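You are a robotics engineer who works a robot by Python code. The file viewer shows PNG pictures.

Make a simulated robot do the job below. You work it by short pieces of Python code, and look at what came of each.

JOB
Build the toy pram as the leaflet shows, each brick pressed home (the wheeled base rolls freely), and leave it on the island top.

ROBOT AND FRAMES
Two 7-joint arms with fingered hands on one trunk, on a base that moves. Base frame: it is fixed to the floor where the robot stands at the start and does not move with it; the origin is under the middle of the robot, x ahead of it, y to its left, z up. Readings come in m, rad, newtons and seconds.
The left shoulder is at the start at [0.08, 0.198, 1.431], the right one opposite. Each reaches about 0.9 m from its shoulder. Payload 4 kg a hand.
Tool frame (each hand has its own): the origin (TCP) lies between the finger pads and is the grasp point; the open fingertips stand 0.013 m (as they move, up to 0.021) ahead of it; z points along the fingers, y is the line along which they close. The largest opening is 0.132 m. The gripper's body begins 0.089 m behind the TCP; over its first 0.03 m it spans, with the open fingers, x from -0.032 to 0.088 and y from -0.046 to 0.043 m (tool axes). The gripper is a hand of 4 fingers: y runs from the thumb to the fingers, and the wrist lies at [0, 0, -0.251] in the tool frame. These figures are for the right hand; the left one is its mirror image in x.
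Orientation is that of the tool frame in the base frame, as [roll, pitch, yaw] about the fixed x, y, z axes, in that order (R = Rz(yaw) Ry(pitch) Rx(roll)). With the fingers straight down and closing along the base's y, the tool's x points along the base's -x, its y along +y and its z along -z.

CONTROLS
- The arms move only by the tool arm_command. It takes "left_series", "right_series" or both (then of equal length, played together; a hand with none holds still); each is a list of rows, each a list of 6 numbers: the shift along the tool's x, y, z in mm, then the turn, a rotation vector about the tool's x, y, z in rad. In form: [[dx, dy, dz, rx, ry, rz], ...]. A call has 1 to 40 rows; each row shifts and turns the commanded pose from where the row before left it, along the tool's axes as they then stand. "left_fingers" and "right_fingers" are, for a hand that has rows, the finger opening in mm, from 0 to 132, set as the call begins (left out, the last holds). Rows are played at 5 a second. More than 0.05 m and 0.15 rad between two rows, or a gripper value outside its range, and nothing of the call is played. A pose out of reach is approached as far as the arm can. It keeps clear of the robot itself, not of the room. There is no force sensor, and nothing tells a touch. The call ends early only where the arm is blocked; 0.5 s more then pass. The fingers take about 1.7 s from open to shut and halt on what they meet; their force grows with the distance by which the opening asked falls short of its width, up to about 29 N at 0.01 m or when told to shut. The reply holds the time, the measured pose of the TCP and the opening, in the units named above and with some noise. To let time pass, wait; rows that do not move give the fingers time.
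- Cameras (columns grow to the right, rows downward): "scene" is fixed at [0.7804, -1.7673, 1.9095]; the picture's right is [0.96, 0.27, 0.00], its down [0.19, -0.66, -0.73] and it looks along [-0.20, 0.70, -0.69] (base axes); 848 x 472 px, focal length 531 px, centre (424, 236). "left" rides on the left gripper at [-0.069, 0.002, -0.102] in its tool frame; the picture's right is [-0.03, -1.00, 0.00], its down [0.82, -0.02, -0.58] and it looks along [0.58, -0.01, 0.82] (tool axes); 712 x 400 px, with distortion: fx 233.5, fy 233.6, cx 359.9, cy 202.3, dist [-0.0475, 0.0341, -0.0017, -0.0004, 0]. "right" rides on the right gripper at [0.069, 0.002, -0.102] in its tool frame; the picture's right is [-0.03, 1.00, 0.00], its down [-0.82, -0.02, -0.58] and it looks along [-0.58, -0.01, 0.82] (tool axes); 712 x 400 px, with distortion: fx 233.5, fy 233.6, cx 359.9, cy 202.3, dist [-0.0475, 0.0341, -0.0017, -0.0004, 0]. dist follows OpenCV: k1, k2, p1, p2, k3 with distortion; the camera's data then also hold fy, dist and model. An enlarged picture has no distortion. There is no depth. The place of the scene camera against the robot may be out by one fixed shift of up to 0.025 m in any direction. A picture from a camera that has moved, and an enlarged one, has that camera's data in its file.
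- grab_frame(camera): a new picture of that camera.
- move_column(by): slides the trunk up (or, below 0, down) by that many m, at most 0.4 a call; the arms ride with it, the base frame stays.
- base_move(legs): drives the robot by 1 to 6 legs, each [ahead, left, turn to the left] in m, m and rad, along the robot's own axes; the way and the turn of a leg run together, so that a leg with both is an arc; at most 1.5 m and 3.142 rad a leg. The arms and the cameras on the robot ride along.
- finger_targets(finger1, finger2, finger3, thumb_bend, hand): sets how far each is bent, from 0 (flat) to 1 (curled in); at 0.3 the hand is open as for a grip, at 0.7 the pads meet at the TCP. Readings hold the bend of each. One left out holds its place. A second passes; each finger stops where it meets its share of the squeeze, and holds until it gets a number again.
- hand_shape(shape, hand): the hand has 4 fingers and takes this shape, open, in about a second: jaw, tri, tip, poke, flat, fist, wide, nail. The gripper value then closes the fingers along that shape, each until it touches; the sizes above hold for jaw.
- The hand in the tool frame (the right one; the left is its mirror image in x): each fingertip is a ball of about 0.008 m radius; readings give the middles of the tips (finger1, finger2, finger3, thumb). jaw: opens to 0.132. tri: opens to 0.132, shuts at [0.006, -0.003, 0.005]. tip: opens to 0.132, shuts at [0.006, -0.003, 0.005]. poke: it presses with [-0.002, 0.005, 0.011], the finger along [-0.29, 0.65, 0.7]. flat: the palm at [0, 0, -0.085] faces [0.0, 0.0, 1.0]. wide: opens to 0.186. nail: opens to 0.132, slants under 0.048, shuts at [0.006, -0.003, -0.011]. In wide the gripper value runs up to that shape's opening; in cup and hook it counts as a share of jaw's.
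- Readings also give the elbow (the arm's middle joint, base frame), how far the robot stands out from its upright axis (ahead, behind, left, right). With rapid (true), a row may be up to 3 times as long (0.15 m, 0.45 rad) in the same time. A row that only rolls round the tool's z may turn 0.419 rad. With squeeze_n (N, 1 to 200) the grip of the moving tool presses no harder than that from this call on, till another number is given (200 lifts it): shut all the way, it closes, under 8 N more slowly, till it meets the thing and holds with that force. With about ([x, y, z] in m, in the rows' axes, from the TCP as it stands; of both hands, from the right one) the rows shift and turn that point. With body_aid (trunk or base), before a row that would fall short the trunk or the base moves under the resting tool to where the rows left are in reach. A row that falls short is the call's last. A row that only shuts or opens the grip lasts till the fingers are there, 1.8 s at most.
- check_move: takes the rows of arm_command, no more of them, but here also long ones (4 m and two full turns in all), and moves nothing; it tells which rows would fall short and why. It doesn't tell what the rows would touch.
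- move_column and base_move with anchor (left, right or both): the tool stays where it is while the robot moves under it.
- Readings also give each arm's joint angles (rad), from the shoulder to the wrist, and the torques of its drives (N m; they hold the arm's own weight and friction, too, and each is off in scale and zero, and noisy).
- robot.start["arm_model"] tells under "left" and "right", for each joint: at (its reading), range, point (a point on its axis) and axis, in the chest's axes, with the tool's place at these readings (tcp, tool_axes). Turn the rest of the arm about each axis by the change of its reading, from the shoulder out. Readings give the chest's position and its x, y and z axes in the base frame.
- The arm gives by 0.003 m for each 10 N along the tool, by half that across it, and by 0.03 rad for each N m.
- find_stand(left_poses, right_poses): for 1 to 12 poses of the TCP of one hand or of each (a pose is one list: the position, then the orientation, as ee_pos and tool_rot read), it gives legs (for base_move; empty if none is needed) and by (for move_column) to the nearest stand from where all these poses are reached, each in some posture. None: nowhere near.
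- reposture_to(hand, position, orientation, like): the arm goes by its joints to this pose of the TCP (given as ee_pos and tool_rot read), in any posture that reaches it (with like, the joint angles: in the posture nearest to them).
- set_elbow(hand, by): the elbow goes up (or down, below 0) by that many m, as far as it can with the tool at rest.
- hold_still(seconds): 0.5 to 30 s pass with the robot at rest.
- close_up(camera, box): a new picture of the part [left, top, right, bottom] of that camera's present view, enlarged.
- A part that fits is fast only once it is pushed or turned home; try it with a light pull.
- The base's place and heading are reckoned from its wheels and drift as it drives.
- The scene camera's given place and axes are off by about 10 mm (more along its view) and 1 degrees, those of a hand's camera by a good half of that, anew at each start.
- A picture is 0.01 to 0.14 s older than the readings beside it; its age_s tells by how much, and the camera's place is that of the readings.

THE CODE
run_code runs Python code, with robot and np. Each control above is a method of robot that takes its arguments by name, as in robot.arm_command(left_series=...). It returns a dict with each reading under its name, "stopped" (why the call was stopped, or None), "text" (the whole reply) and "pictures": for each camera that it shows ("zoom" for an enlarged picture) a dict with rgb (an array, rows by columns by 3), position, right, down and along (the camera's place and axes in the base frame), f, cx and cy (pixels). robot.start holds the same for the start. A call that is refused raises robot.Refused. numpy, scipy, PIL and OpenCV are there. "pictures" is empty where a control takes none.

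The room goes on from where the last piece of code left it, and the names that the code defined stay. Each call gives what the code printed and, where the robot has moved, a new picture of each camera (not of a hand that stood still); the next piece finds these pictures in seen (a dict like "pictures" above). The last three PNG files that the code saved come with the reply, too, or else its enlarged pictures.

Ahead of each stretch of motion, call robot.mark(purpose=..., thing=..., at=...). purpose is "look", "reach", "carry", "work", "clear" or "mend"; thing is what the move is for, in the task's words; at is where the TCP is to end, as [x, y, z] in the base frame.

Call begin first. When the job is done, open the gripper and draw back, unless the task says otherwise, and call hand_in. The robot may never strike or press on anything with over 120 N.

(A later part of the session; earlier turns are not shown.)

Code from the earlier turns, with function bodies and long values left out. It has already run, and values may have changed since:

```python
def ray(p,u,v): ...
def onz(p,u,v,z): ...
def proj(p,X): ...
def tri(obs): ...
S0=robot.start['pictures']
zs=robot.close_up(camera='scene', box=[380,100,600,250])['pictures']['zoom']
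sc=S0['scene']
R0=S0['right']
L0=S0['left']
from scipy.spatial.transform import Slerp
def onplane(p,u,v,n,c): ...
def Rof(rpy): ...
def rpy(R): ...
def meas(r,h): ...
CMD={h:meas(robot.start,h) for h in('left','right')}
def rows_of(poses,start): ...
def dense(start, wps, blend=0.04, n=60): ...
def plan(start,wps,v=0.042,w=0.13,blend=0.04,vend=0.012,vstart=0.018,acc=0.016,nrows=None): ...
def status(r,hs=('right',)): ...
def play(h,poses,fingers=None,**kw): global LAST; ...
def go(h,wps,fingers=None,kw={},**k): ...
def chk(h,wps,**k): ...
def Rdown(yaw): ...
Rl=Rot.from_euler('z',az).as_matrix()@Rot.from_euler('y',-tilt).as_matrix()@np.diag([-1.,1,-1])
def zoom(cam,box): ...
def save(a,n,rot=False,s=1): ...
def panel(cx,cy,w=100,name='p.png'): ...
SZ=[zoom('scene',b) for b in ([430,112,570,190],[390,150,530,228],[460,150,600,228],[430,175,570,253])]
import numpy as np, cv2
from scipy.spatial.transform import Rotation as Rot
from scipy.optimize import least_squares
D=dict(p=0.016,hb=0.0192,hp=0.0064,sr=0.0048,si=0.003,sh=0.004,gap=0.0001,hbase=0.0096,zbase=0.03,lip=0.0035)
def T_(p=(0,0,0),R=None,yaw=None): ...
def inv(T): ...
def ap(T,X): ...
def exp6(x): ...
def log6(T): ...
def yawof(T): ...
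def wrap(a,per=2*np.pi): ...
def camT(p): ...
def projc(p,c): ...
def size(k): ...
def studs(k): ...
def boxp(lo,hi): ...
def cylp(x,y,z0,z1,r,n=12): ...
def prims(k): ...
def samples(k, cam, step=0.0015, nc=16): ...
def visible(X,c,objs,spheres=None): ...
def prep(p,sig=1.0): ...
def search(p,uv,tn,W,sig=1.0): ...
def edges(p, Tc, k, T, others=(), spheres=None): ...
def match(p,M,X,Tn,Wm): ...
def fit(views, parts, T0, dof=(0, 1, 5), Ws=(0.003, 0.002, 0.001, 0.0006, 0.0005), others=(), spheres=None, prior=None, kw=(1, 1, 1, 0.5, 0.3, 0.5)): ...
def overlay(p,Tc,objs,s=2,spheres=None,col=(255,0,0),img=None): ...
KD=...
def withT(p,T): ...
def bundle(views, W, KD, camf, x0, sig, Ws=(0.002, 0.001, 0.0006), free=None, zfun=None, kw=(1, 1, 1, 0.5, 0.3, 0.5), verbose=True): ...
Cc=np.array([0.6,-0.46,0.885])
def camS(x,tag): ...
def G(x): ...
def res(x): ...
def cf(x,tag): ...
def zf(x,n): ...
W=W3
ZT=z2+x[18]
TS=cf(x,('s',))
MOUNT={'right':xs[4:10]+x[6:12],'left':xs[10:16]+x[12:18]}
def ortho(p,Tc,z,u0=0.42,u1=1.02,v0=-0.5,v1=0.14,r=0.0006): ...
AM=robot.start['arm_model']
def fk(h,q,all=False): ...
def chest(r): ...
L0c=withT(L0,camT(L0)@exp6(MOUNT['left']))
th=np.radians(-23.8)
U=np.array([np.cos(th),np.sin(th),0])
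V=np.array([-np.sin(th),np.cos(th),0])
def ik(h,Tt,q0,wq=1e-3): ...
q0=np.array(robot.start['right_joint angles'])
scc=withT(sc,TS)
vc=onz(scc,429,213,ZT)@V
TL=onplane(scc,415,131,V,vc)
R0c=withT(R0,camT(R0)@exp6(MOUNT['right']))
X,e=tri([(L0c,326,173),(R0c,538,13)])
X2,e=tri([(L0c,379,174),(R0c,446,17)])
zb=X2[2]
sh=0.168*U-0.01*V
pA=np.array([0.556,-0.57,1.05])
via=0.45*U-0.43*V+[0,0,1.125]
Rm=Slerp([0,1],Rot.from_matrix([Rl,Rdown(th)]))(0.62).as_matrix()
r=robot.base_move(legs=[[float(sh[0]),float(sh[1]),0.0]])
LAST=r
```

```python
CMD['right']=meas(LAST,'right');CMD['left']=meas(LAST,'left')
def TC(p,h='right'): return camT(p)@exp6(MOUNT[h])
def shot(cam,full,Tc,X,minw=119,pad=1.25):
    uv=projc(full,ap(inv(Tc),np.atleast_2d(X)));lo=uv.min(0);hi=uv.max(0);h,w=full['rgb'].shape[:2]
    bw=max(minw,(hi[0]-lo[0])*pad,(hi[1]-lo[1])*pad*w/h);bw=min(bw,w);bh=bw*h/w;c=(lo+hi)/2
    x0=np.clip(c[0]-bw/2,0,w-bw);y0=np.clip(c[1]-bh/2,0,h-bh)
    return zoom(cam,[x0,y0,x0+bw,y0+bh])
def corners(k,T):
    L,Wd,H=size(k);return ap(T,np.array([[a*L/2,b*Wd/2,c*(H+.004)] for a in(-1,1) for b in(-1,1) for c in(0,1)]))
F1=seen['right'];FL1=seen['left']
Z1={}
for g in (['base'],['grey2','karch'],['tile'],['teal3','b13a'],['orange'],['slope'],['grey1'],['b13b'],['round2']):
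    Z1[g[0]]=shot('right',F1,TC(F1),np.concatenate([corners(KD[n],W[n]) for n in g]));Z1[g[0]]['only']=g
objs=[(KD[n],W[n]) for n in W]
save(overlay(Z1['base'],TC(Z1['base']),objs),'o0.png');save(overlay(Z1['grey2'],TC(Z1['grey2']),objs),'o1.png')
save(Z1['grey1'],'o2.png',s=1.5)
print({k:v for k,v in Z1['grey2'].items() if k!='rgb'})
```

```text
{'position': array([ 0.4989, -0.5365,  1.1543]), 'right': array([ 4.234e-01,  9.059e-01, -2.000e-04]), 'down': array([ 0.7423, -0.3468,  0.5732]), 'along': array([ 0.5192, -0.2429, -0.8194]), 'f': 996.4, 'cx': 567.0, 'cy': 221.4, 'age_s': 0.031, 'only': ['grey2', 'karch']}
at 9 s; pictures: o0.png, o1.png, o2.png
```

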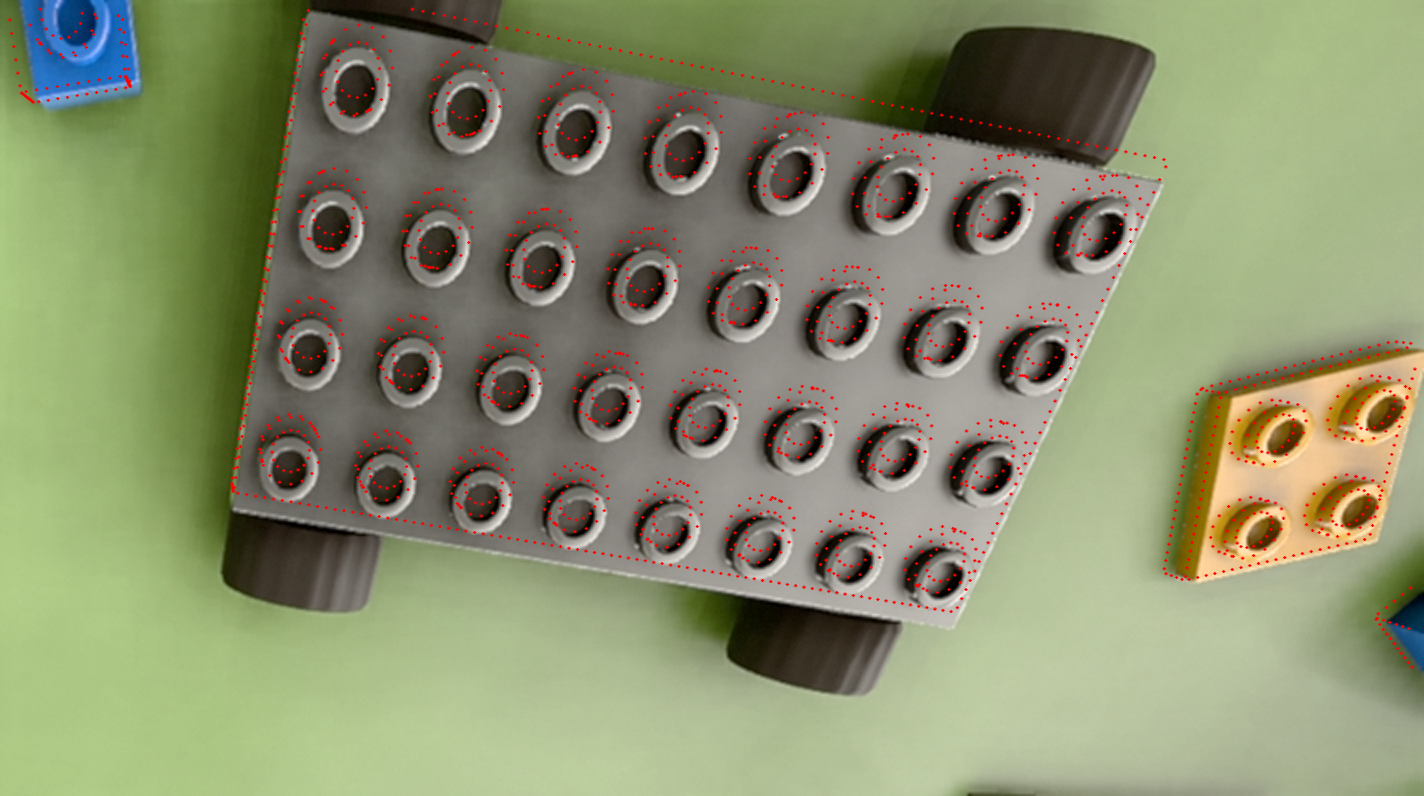

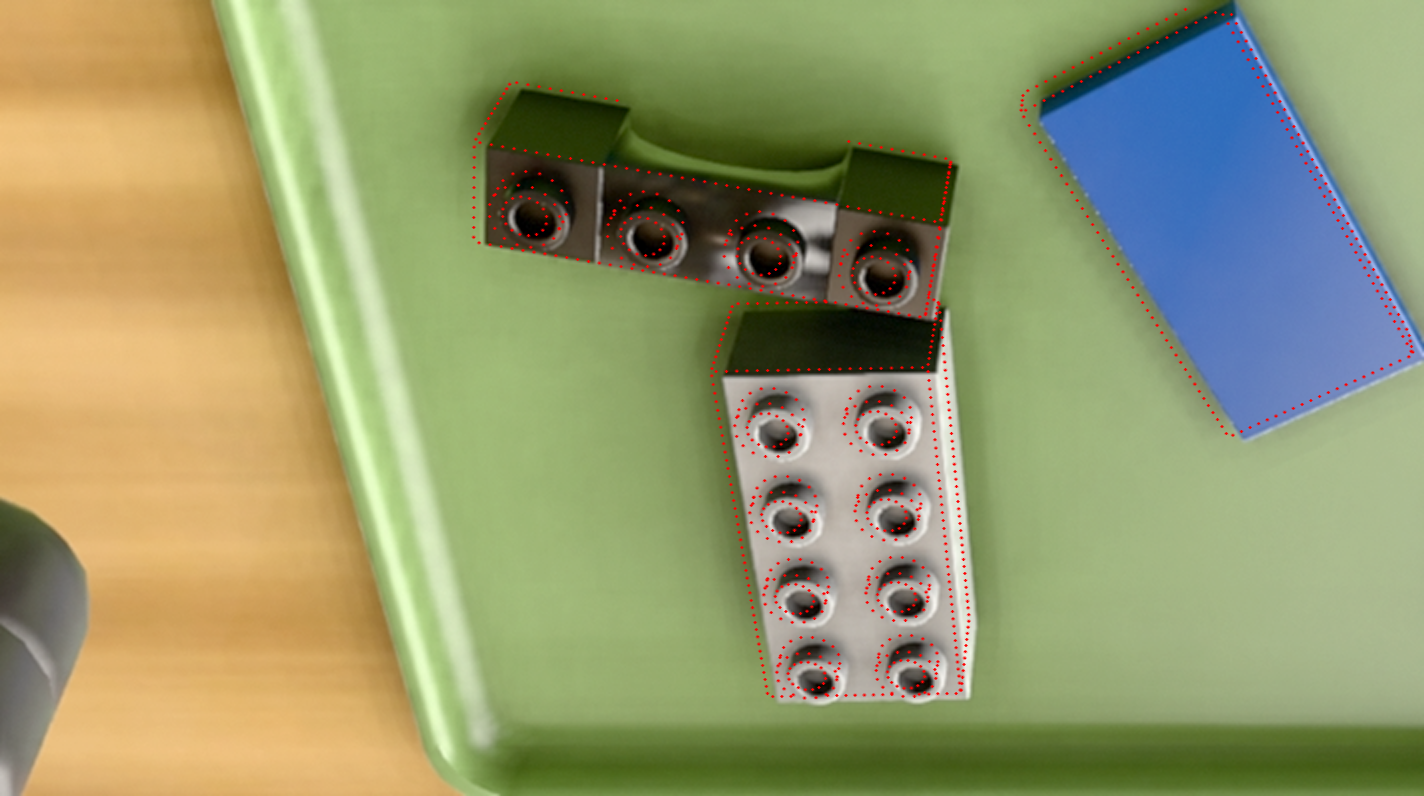

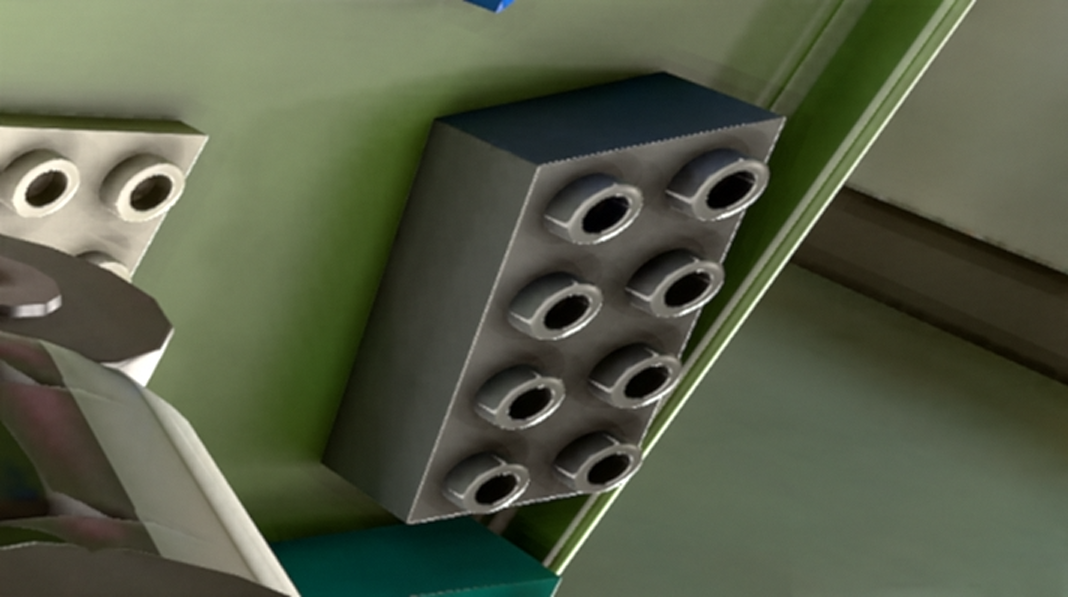

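```python
W4={}
for key,p in Z1.items():
    for n in p['only']:
        oth=[(KD[m],W[m]) for m in W if m!=n]
        T,info=fit([(p,TC(p))],[(KD[n],np.eye(4))],W[n],dof=(0,1,5),Ws=(0.005,0.003,0.002,0.001),others=oth)
        T,info=fit([(p,TC(p))],[(KD[n],np.eye(4))],T,dof=(0,1,2,5),Ws=(0.002,0.001,0.0006,0.0005),others=oth)
        W4[n]=T;print(n,((T[:3,3]-W[n][:3,3])*1000).round(1),round(np.degrees(yawof(T)-yawof(W[n])),2),info)
def fitdims(items,keys,Wm=0.0006,iters=4):
    for it in range(iters):
        Js=[];rs=[];ws=[];N=len(keys)+4*len(items)
        for ii,(p,Tc,k,T) in enumerate(items):
            cam=ap(inv(T),Tc[:3,3]);X,Tn,K=samples(k,cam);M=inv(Tc)@T;uv=projc(p,ap(M,X))
            ok=visible(ap(T,X),Tc[:3,3],[(k,T)])&(uv[:,0]>4)&(uv[:,0]<707)&(uv[:,1]>4)&(uv[:,1]<393)
            q,nr,w,ppm=match(p,M,X[ok],Tn[ok],Wm);uv=uv[ok];J=np.zeros((ok.sum(),N))
            for j,kk in enumerate(keys):
                D[kk]+=1e-7;X2=samples(k,cam)[0];D[kk]-=1e-7
                if len(X2)==len(X):J[:,j]=((projc(p,ap(M,X2[ok]))-uv)*nr).sum(1)/1e-7
            for j,d in enumerate((0,1,2,5)):J[:,len(keys)+4*ii+j]=((projc(p,ap(M@exp6(np.eye(6)[d]*1e-6),X[ok]))-uv)*nr).sum(1)/1e-6
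            Js.append(J/ppm);rs.append(((q-uv)*nr).sum(1)/ppm);ws.append(w)
        J=np.concatenate(Js);r=np.concatenate(rs);ww=np.concatenate(ws);d=np.zeros(N)
        for _ in range(5):
            w=ww/(1+((r-J@d)/0.0002)**2);d=np.linalg.solve(J.T@(J*w[:,None])+1e-7*np.eye(N),J.T@(w*r))
        for j,kk in enumerate(keys):D[kk]+=d[j]
        for ii,it_ in enumerate(items):
            e=d[len(keys)+4*ii:][:4];it_[3]=it_[3]@exp6([e[0],e[1],e[2],0,0,e[3]])
        print({k:round(D[k]*1000,3) for k in keys},np.median(np.abs(r-J@d))*1000)
items=[[p,TC(p),KD[n],W4[n]] for p in Z1.values() for n in p['only']]
fitdims(items,['hb','hp','sr','si','sh','gap'],Wm=0.0008)
print([round(i[3][2,3],4) for i in items])
```

```text
base [ 2.2 -1.3  1.8] 0.04 {'n': 1744, 'inl': 0.81, 'mad': 0.155}
grey2 [ 1.9  0.6 -0.3] 0.01 {'n': 574, 'inl': 0.7, 'mad': 0.165}
karch [ 2.2 -0.3 -2.5] -0.09 {'n': 349, 'inl': 0.78, 'mad': 0.134}
tile [ 2.4  1.6 -1. ] 0.11 {'n': 201, 'inl': 1.0, 'mad': 0.088}
teal3 [0.8 1.3 0.8] 0.03 {'n': 529, 'inl': 0.71, 'mad': 0.137}
b13a [ 3.6  2.2 -3. ] 0.61 {'n': 293, 'inl': 0.77, 'mad': 0.115}
orange [ 2.7  3.3 -2.5] -0.05 {'n': 316, 'inl': 0.95, 'mad': 0.076}
slope [ 2.5  3.2 -2.1] 0.42 {'n': 418, 'inl': 0.75, 'mad': 0.131}
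grey1 [1.1 1.6 0.2] 0.65 {'n': 563, 'inl': 0.73, 'mad': 0.137}
b13b [ 1.7  0.5 -1.8] -0.14 {'n': 293, 'inl': 0.94, 'mad': 0.094}
round2 [ 0.9  0.4 -3.5] -76.65 {'n': 128, 'inl': 0.8, 'mad': 0.05}
{'hb': np.float64(18.775), 'hp': np.float64(6.059), 'sr': np.float64(4.695), 'si': np.float64(2.783), 'sh': np.float64(4.121), 'gap': np.float64(0.137)} 0.09609706253084163
{'hb': np.float64(18.753), 'hp': np.float64(6.05), 'sr': np.float64(4.679), 'si': np.float64(2.776), 'sh': np.float64(4.127), 'gap': np.float64(0.14)} 0.09471206820934523
{'hb': np.float64(18.75), 'hp': np.float64(6.046), 'sr': np.float64(4.676), 'si': np.float64(2.775), 'sh': np.float64(4.131), 'gap': np.float64(0.14)} 0.09414615174812073
{'hb': np.float64(18.749), 'hp': np.float64(6.062), 'sr': np.float64(4.675), 'si': np.float64(2.775), 'sh': np.float64(4.131), 'gap': np.float64(0.141)} 0.09454403031023045
[np.float64(0.9094), np.float64(0.8885), np.float64(0.8865), np.float64(0.887), np.float64(0.8889), np.float64(0.8871), np.float64(0.8861), np.float64(0.8866), np.float64(0.8881), np.float64(0.8866), np.float64(0.8858)]
at 9 s; pictures: none, as the robot has not moved
```

```python
D.update(hb=0.0192,hp=0.0064,sr=0.0047,si=0.0028,sh=0.0041,gap=0.00014,zbase=0.032)
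for n in W4:W[n]=T_([*W4[n][:2,3],W[n][2,3]],yaw=yawof(W4[n]))
for n in W:
    if n not in W4:W[n]=T_([0.002,0.001,0])@W[n]
TS1=T_([0.002,0.001,0])@TS;m0=MOUNT['right'].copy()
def cf(x,tag):
    if tag[0]=='s':return T_(Cc)@exp6(x[0:6])@T_(-Cc)@TS1
    return tag[1]@exp6(m0+x[6:12])
def zf(x,n): return 0.887+x[12]+(D['zbase']-D['hbase']+x[13] if n=='base' else 0)
views=[(p,('s',)) for p in SZ]+[(p,('right',camT(p))) for p in Z1.values()]
x,W,sd=bundle(views,W,KD,cf,np.zeros(14),[.01]*6+[.0005]*3+[.004]*3+[.02,.005],Ws=(0.002,0.0015,0.001,0.0007),zfun=zf,kw=(1,1,1,.5,.3,.15))
print(x.round(4));TS=cf(x,('s',));MOUNT['right']=m0+x[6:12];ZT=0.887+x[12];D['zbase']+=x[13]
def Rz(a): return Rot.from_euler('z',a).as_matrix()
g=W['grey2'];Rg=Rdown(yawof(g));pg=g[:3,3]+[0,0,0.0145+0.005]
print(pg,np.degrees(yawof(g)))
robot.mark(purpose='reach',thing='first grey 2x4 brick',at=pg.tolist())
r=go('right',[(pg+[-0.01,0.008,0.075],Rg),(pg+[0,0,0.035],Rg)],fingers=50,blend=0.03)
print(r['text'])
```

```text
W 0.002 mad mm [0.292, 0.272, 0.271, 0.251, 0.107, 0.148, 0.141, 0.164, 0.139, 0.461, 0.199, 0.167, 0.184]
W 0.0015 mad mm [0.267, 0.26, 0.258, 0.243, 0.092, 0.122, 0.193, 0.135, 0.132, 0.132, 0.131, 0.163, 0.131]
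W 0.001 mad mm [0.252, 0.243, 0.247, 0.228, 0.09, 0.114, 0.161, 0.126, 0.121, 0.145, 0.128, 0.128, 0.109]
W 0.0007 mad mm [0.252, 0.236, 0.242, 0.227, 0.087, 0.111, 0.104, 0.129, 0.117, 0.132, 0.126, 0.089, 0.074]
[-0.0019  0.0052 -0.0029  0.003  -0.0011 -0.0017 -0.      0.      0.
  0.0045  0.0014  0.0008  0.0001  0.    ]
[ 0.65800633 -0.65379958  0.90655335] -22.732322812597847
right t 11.0 pos [ 0.6571 -0.6544  0.9431] err mm [-0.9 -0.6  1.5] rot err [ 0.0003 -0.0034  0.0022] open 0.0496 stop None
time_s: 11.0
left_ee_pos: [0.7606, -0.0954, 1.1476]
left_tool_rot: [3.14, 0.0, -3.141]
left_opening: 0.1318
left_shape: jaw
left_bend: [0.3, 0.3, 0.3, 0.3]
left_fingertips: [[-0.0176, 0.0742, 0.0056], [0.0181, 0.0744, 0.0035], [0.0183, -0.0732, 0.006], [-0.0185, -0.074, 0.0053]]
left_joint angles: [-0.391, 0.679, 0.654, 0.695, 1.953, 2.744, -2.367]
left_joint torques: [0.96, 20.69, 12.36, 6.96, 0.28, 0.06, -0.04]
left_elbow: [0.4906, 0.0169, 1.295]
right_ee_pos: [0.6571, -0.6544, 0.9431]
right_tool_rot: [3.14, 0.003, 2.747]
right_opening: 0.0496
right_shape: jaw
right_bend: [0.55, 0.55, 0.55, 0.55]
right_fingertips: [[0.0173, 0.0324, 0.0056], [-0.0181, 0.033, 0.0046], [-0.0178, -0.0331, 0.0051], [0.0177, -0.0332, 0.0051]]
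right_joint angles: [0.733, 0.653, 0.309, 0.609, 2.531, 1.908, 0.618]
right_joint torques: [-0.09, 17.99, 12.2, 5.88, -0.02, 0.0, 0.15]
right_elbow: [0.4295, -0.4475, 1.2324]
right joints allow a turn about the tool's z of: [2.269, -3.665]
trunk travel left (down, up): [-0.842, -0.002]
robot x, y, heading: [0.1551, -0.0788, 0.004]
stands out: [0.703, 0.275, 0.284, 0.651]
chest position: [0.1586, -0.0787, 1.4333]
chest axes: [[1.0, 0.0005, -0.0031], [-0.0005, 1.0, 0.0019], [0.0031, -0.0019, 1.0]]
at 11 s; pictures: scene, right
```

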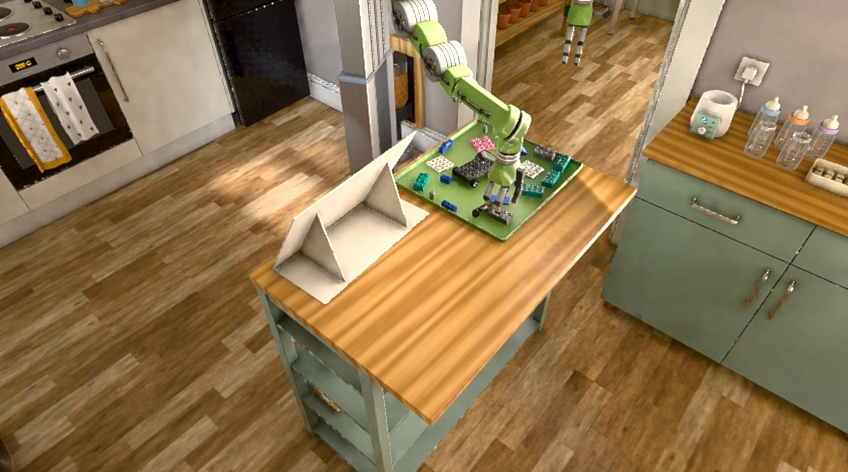

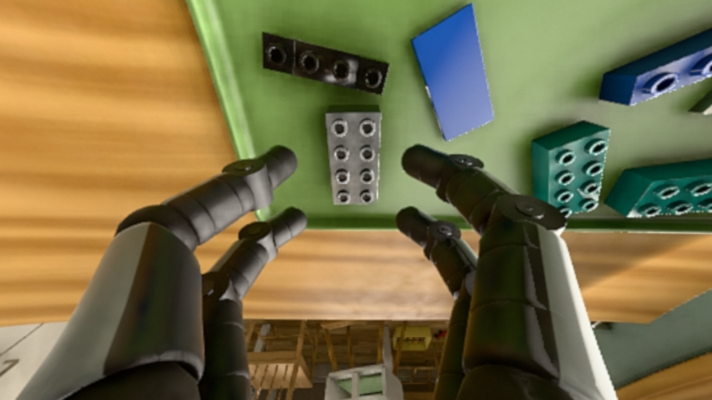

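```python
NOM={'right':None}
def toolT(r,h='right'): return T_(*meas(r,h))
Tcn=inv(toolT(LAST))@camT(seen['right']);print(Tcn.round(4))
def tips(r,h='right'): return ap(toolT(r,h),np.array(r[h+'_fingertips']))
def drawtips(a,p,Tc,X,s=2,rad=0.008):
    for x in X:
        c=ap(inv(Tc),x);d=c/np.linalg.norm(c);e1=np.cross(d,[0,1,0]);e1/=np.linalg.norm(e1);e2=np.cross(d,e1);t=np.linspace(0,6.283,48)[:,None]
        for u,v in (projc(p,c+rad*(np.cos(t)*e1+np.sin(t)*e2))+.5)*s-.5:cv2.circle(a,(int(u),int(v)),1,(0,255,255),-1)
    return a
F2=seen['right'];R2=LAST
Z2={}
for g in (['grey2'],['karch'],['tile'],['teal3'],['b13a']):
    Z2[g[0]]=shot('right',F2,TC(F2),np.concatenate([corners(KD[n],W[n]) for n in g]),pad=1.15);Z2[g[0]]['only']=g
for key,p in Z2.items():
    n=key;T,info=fit([(p,TC(p))],[(KD[n],np.eye(4))],W[n],dof=(0,1,2,5),Ws=(0.003,0.002,0.001,0.0006,0.0004),others=[(KD[m],W[m]) for m in W if m!=n])
    print(n,((T[:3,3]-W[n][:3,3])*1000).round(1),round(np.degrees(yawof(T)-yawof(W[n])),2),info)
zt=zoom('right',[235,110,475,245]);objs=[(KD[n],W[n]) for n in W]
save(drawtips(overlay(zt,TC(zt),objs),zt,TC(zt),tips(LAST)),'o0.png')
zsx=shot('scene',seen['scene'],TS,np.r_[tips(LAST),corners('b24',W['grey2'])],minw=142)
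save(drawtips(overlay(zsx,TS,objs),zsx,TS,tips(LAST)),'o1.png')
```

```text
[[-2.560e-02 -8.172e-01 -5.758e-01  6.860e-02]
 [ 9.997e-01 -2.070e-02 -1.490e-02  3.900e-03]
 [ 3.000e-04 -5.760e-01  8.175e-01 -1.024e-01]
 [ 0.000e+00  0.000e+00  0.000e+00  1.000e+00]]
grey2 [ 0.5  0.6 -0.7] 0.04 {'n': 530, 'inl': 0.96, 'mad': 0.04}
karch [ 0.3  0.5 -0.9] -0.04 {'n': 327, 'inl': 0.97, 'mad': 0.092}
tile [ 0.2  0.6 -0.4] 0.0 {'n': 201, 'inl': 0.87, 'mad': 0.053}
teal3 [ 0.6  0.8 -1.1] -0.13 {'n': 568, 'inl': 0.91, 'mad': 0.059}
b13a [ 1.2  1.8 -1.9] -0.06 {'n': 207, 'inl': 0.89, 'mad': 0.064}
at 11 s; pictures: o0.png, o1.png
```

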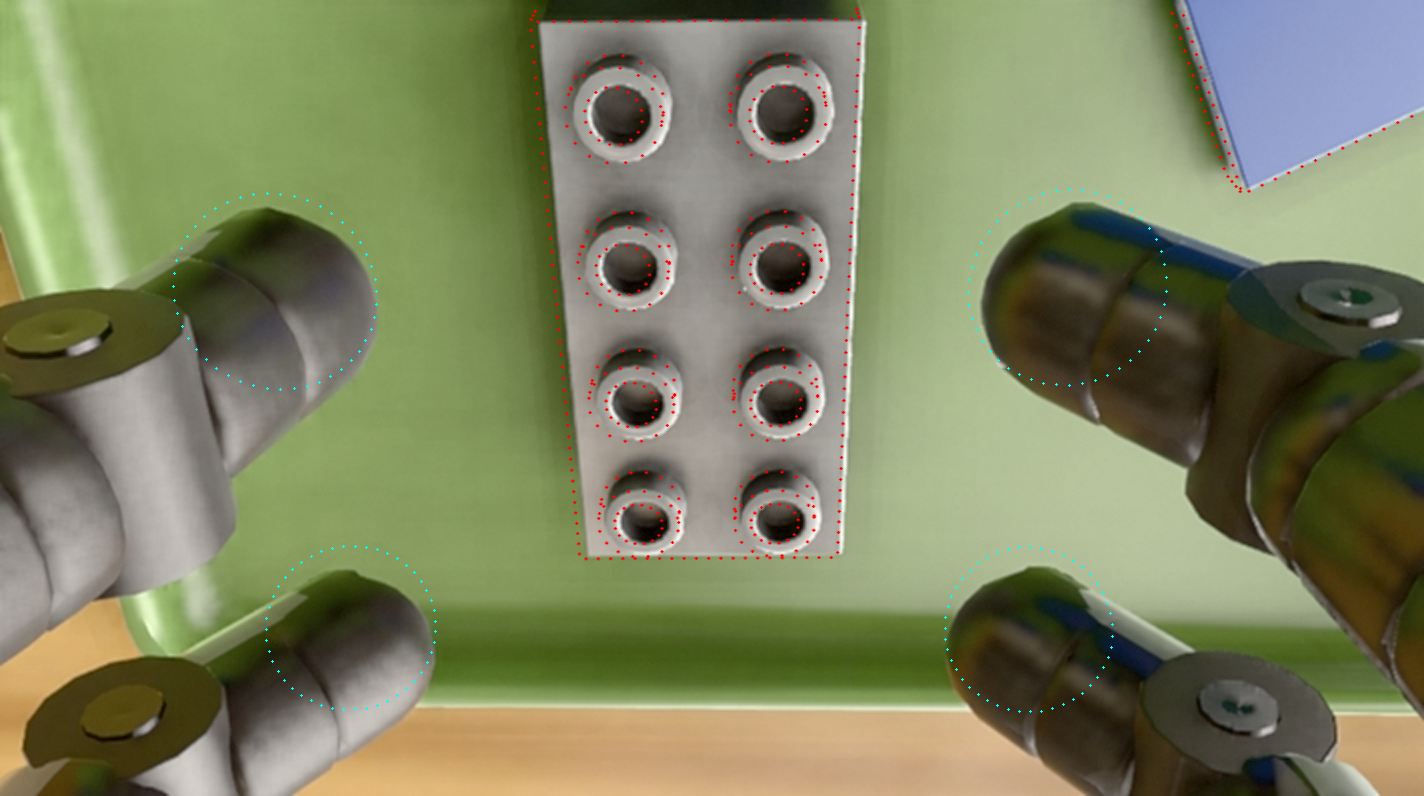

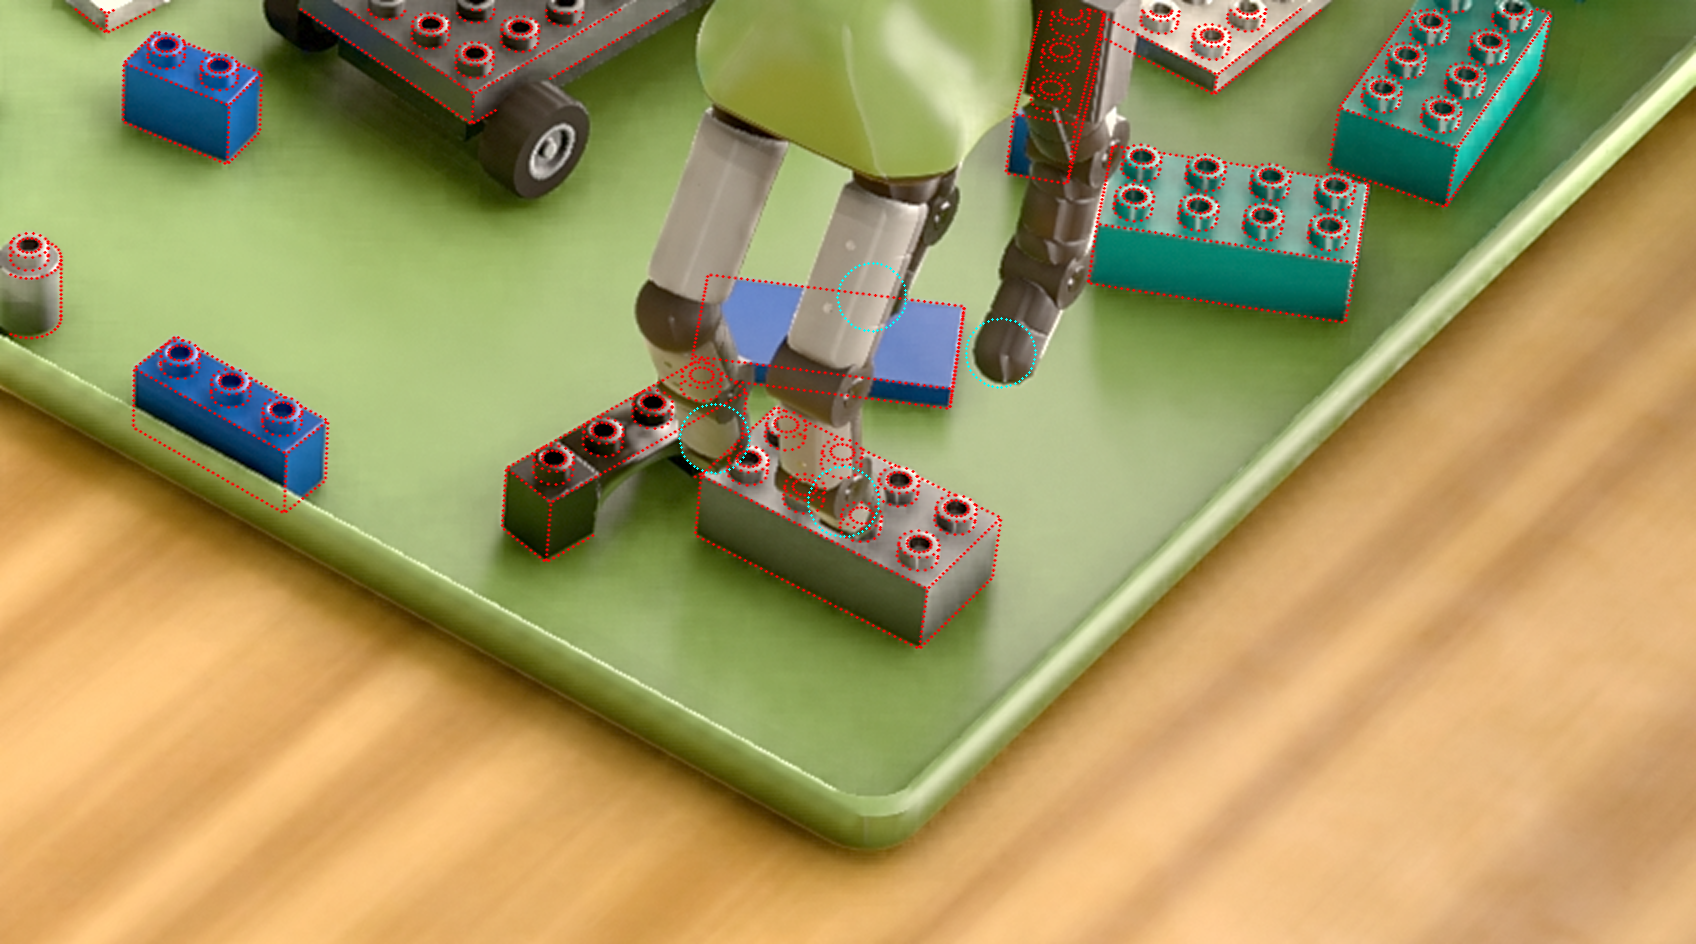

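```python
# nominal camera-in-tool from all readings so far
prs=[(robot.start,S0['right']),(R2,F2)]
Tl=[inv(toolT(r))@camT(p) for r,p in prs]
TCN=T_([0.069,0.002,-0.102],Rot.from_matrix([T[:3,:3] for T in Tl]).mean().as_matrix())
def toolC(p): return camT(p)@inv(TCN)
print('tool from camera',toolC(F2)[:3,3],'reading',LAST['right_ee_pos'],'cmd',CMD['right'][0])
T,info=fit([(Z2['grey2'],TC(Z2['grey2']))],[('b24',np.eye(4))],W['grey2'],dof=(0,1,2,5));W['grey2']=T
Tb=inv(toolT(LAST))@T;print('brick in tool',Tb[:3,3].round(4))
def Tcmd(): return T_(*CMD['right'])
def PR(T): return (T[:3,3].copy(),T[:3,:3].copy())
FLIP=T_(R=np.diag([-1.,1,-1]))
off=CMD['right'][0]-toolT(LAST)[:3,3]
pg=T[:3,3]+[0,0,0.0195]+off;Rg=Rdown(yawof(T))
r=go('right',[(pg,Rg)],v=0.025,vend=0.006)
LOG=[('down',r)]
r=play('right',[CMD['right']],fingers=18);LOG.append(('shut',r));print(r['right_fingertips'],r['right_joint torques'])
zb=W['base'][2,3]+D['hbase']
PRAM=T_([*W['base'][:2,3],zb],yaw=yawof(W['base']))   # pram frame: middle of the base's top, hood toward -x
def slot(i,j,z,yaw): return T_([(i-3.5)*.016,(j-1.5)*.016,z],yaw=np.radians(yaw))
hb,hp=D['hb'],D['hp'];z1=hb;z2_=hb+hp;z3=2*hb+hp
SLOT=dict(grey2=slot(1.5,1.5,0,-90),grey1=slot(5.5,1.5,0,-90))
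Tt=PRAM@SLOT['grey2'];ph=Tt[:3,3]+[0,0,0.0195+0.012];Rh=Rdown(yawof(Tt))
robot.mark(purpose='carry',thing='first grey 2x4 brick',at=(Tt[:3,3]+[0,0,0.0195]).tolist())
r=go('right',[(np.r_[pg[:2],0.985],Rg),(np.r_[ph[:2],0.985],Rh),(ph,Rh)],blend=0.035,vend=0.008);LOG.append(('hover',r));print(r['right_fingertips'],r['right_joint torques'])
```

```text
tool from camera [ 0.65820112 -0.65289615  0.9435374 ] reading [0.6571, -0.6544, 0.9431] cmd [ 0.65800633 -0.65379958  0.94155335]
brick in tool [-0.0006  0.0016  0.0568]
right t 12.2 pos [ 0.6587 -0.6523  0.9056] err mm [-0.7  0.3  1.3] rot err [ 0.0003 -0.0034  0.0014] open 0.0496 stop None
right t 13.3 pos [ 0.6598 -0.653   0.9146] err mm [ 0.4 -0.4 10.3] rot err [-0.0057 -0.0095  0.0023] open 0.0215 stop None
[[0.0181, 0.0134, 0.0021], [-0.0178, 0.0132, 0.002], [-0.0175, -0.0121, 0.0022], [0.0181, -0.0139, 0.0028]] [-0.58, 11.21, 6.08, 2.57, -0.12, 0.08, 0.09]
right t 15.7 pos [ 0.5296 -0.5     0.9526] err mm [-1.2  0.9  2. ] rot err [ 0.0017 -0.0058 -0.004 ] open 0.0184 stop None
[[0.0184, 0.0175, 0.0047], [-0.018, 0.0168, 0.0049], [-0.0178, -0.0152, 0.0044], [0.0186, -0.0171, 0.0048]] [-0.43, 7.93, 10.21, 6.42, -0.15, 0.09, 0.08]
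at 16 s; pictures: scene, right
```

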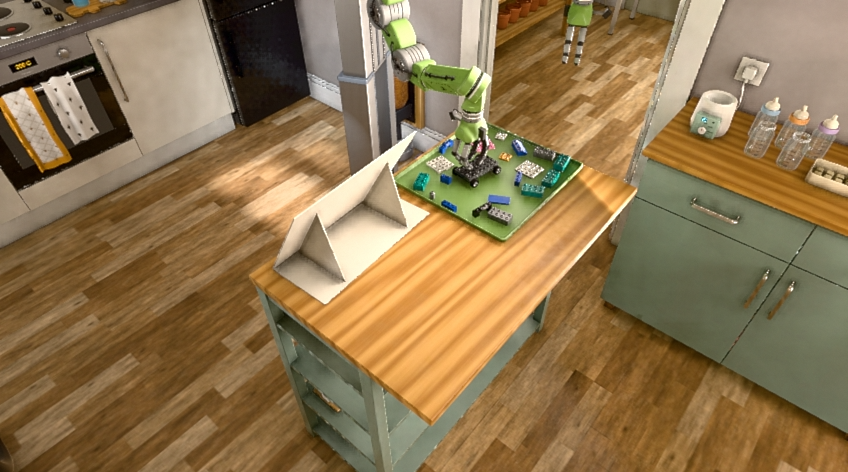

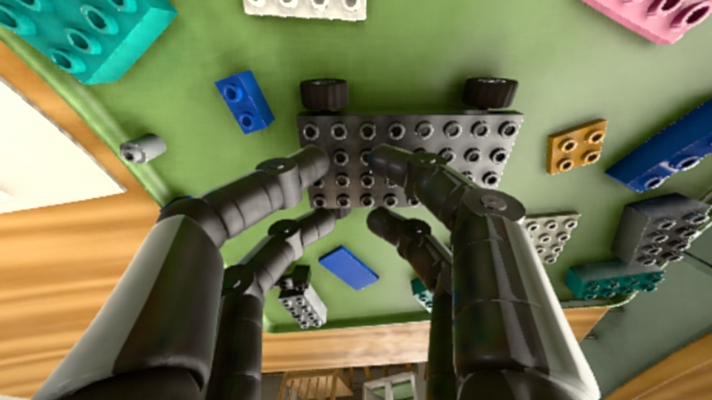

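```python
F3=seen['right'];R3=LAST
print('tool from camera',toolC(F3)[:3,3],'reading',LAST['right_ee_pos'],'cmd',CMD['right'][0])
def fsph(r,h='right',Tt=None):
    # rough finger volumes, in the world, for masking
    S=[];Tt=toolT(r,h) if Tt is None else Tt
    for t in np.array(r[h+'_fingertips']):
        s=np.sign(t[1]) if abs(t[1])>0.003 else 1;root=np.array([np.sign(t[0])*0.018,s*0.036,-0.088])
        d=t-root;mid=(t+root)/2;L=np.linalg.norm(d);bul=np.sqrt(max(0.0,0.0575**2-(L/2)**2))*0.85
        nrm=np.array([0,s*abs(d[2]),-s*d[1]*1.0]);nrm/=np.linalg.norm(nrm)
        for f in np.linspace(0,1,16):
            q=root+f*d+nrm*bul*min(1,2.2*f,3.0*(1-f));S.append([*ap(Tt,q),0.0092+0.004*min(1,4*(1-f))])
    return np.array(S)
Z3={}
for g in (['base'],['grey2','karch'],['b12'],['orange'],['round2'],['tile']):
    Z3[g[0]]=shot('right',F3,TC(F3),np.concatenate([corners(KD[n],W[n]) for n in g]),pad=1.1);Z3[g[0]]['only']=g;Z3[g[0]]['sph']=fsph(LAST)
for key,p in Z3.items():
  for n in p['only']:
    T,info=fit([(p,TC(p))],[(KD[n],np.eye(4))],W[n],dof=(0,1,2,5) if n in('base','b12','orange') else (0,1,5),Ws=(0.003,0.002,0.001,0.0006,0.0004),others=[(KD[m],W[m]) for m in W if m!=n],spheres=p['sph'])
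    print(n,((T[:3,3]-W[n][:3,3])*1000).round(1),round(np.degrees(yawof(T)-yawof(W[n])),2),info)
objs=[(KD[n],W[n]) for n in W];p=Z3['base']
save(drawtips(overlay(p,TC(p),objs,spheres=p['sph']),p,TC(p),tips(LAST)),'o0.png')
zsx=shot('scene',seen['scene'],TS,np.r_[tips(LAST),corners('b24',W['grey2'])],minw=142)
save(drawtips(overlay(zsx,TS,objs),zsx,TS,tips(LAST)),'o1.png')
print(LOG[0][1]['right_joint torques'],LOG[1][1]['right_joint torques'],LOG[1][1]['right_bend'],LOG[2][1]['right_bend'])
```

```text
tool from camera [ 0.53052639 -0.50167344  0.95224873] reading [0.5296, -0.5, 0.9526] cmd [ 0.53077799 -0.50091656  0.95056887]
base [ 0.5 -1.4 -0.7] -0.15 {'n': 1000, 'inl': 0.9, 'mad': 0.081}
grey2 [ 1.5 -2.8  0. ] -0.28 {'n': 537, 'inl': 0.37, 'mad': 0.157}
karch [-0.5 -0.9  0. ] 0.31 {'n': 232, 'inl': 0.68, 'mad': 0.123}
b12 [-0.  -2.  -2.1] 0.88 {'n': 198, 'inl': 0.96, 'mad': 0.072}
orange [ 0.9 -1.1 -1.3] -0.04 {'n': 306, 'inl': 0.98, 'mad': 0.066}
round2 [ 0.1 -0.8  0. ] 17.11 {'n': 121, 'inl': 0.98, 'mad': 0.071}
tile [-0.4 -0.7  0. ] 0.18 {'n': 201, 'inl': 0.74, 'mad': 0.063}
[-0.08, 17.82, 12.21, 6.06, -0.07, 0.12, 0.08] [-0.58, 11.21, 6.08, 2.57, -0.12, 0.08, 0.09] [0.68, 0.68, 0.69, 0.64] [0.65, 0.65, 0.65, 0.64]
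at 16 s; pictures: o0.png, o1.png
```

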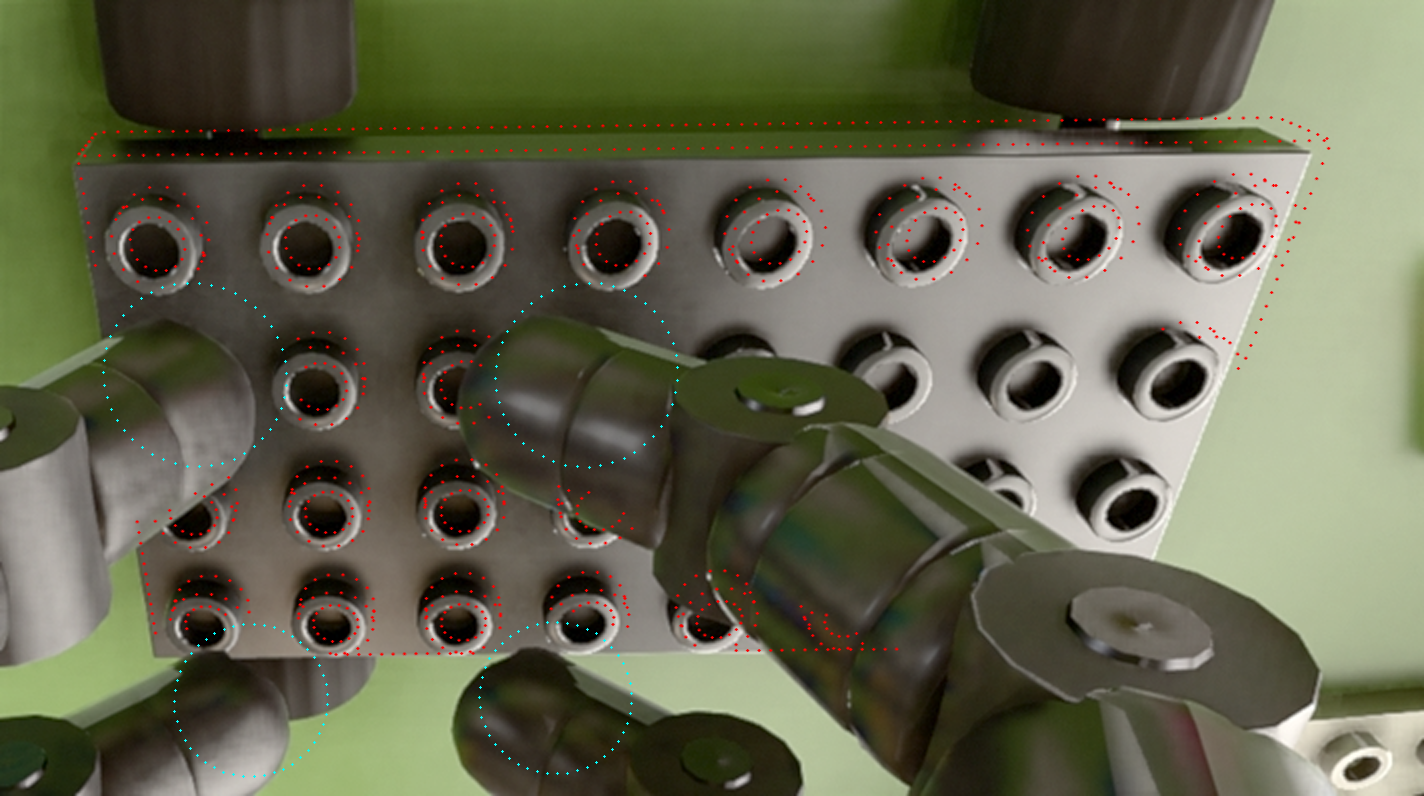

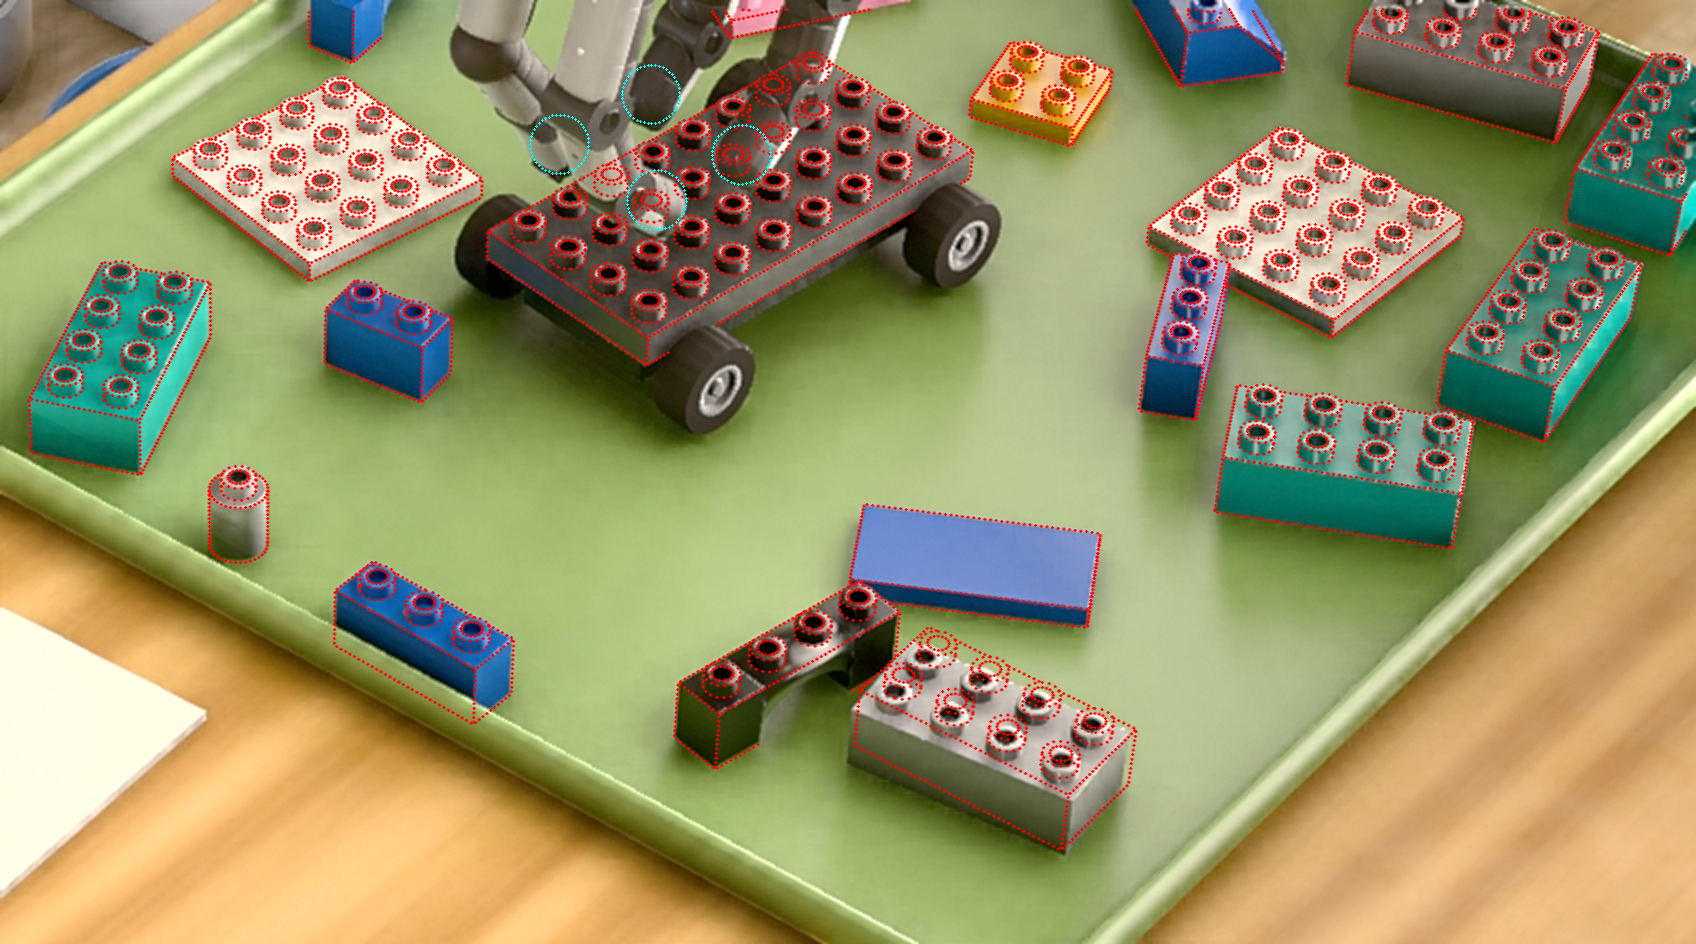

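```python
zt3=zoom('right',[290,135,420,208]);zt3b=zoom('right',[290,180,420,253])
# camera pose from the base's studs
p=Z3['base'];Tb3,info=fit([(p,TC(p))],[('base',np.eye(4))],W['base'],dof=(0,1,2,5),spheres=p['sph'])
Tc3=W['base']@inv(Tb3)@TC(p);Tt3=Tc3@inv(TCN@exp6(MOUNT['right']));print(Tt3[:3,3])
nt=lambda g:np.array([[0.018,g/2+.008,0.005],[-0.018,g/2+.008,0.005],[-0.018,-g/2-.008,0.005],[0.018,-g/2-.008,0.005]])
ims=[drawtips(overlay(z,Tc3,[],s=1),z,Tc3,ap(Tt3,nt(0.0184)),s=1) for z in(zt3,zt3b)]
save(np.vstack(ims),'o0.png',s=1.5)
zs3=shot('scene',seen['scene'],TS,ap(Tt3,nt(0.0184)),minw=142)
a=drawtips(overlay(zs3,TS,[],s=5),zs3,TS,ap(Tt3,nt(0.0184)),s=5);c=(projc(zs3,ap(inv(TS),Tt3[:3,3][None]))[0]*5).astype(int)
save(a[c[1]-420:c[1]+380,c[0]-600:c[0]+600],'o1.png')
```

```text
[ 0.5301273  -0.50034976  0.95293891]
at 16 s; pictures: o0.png, o1.png
```

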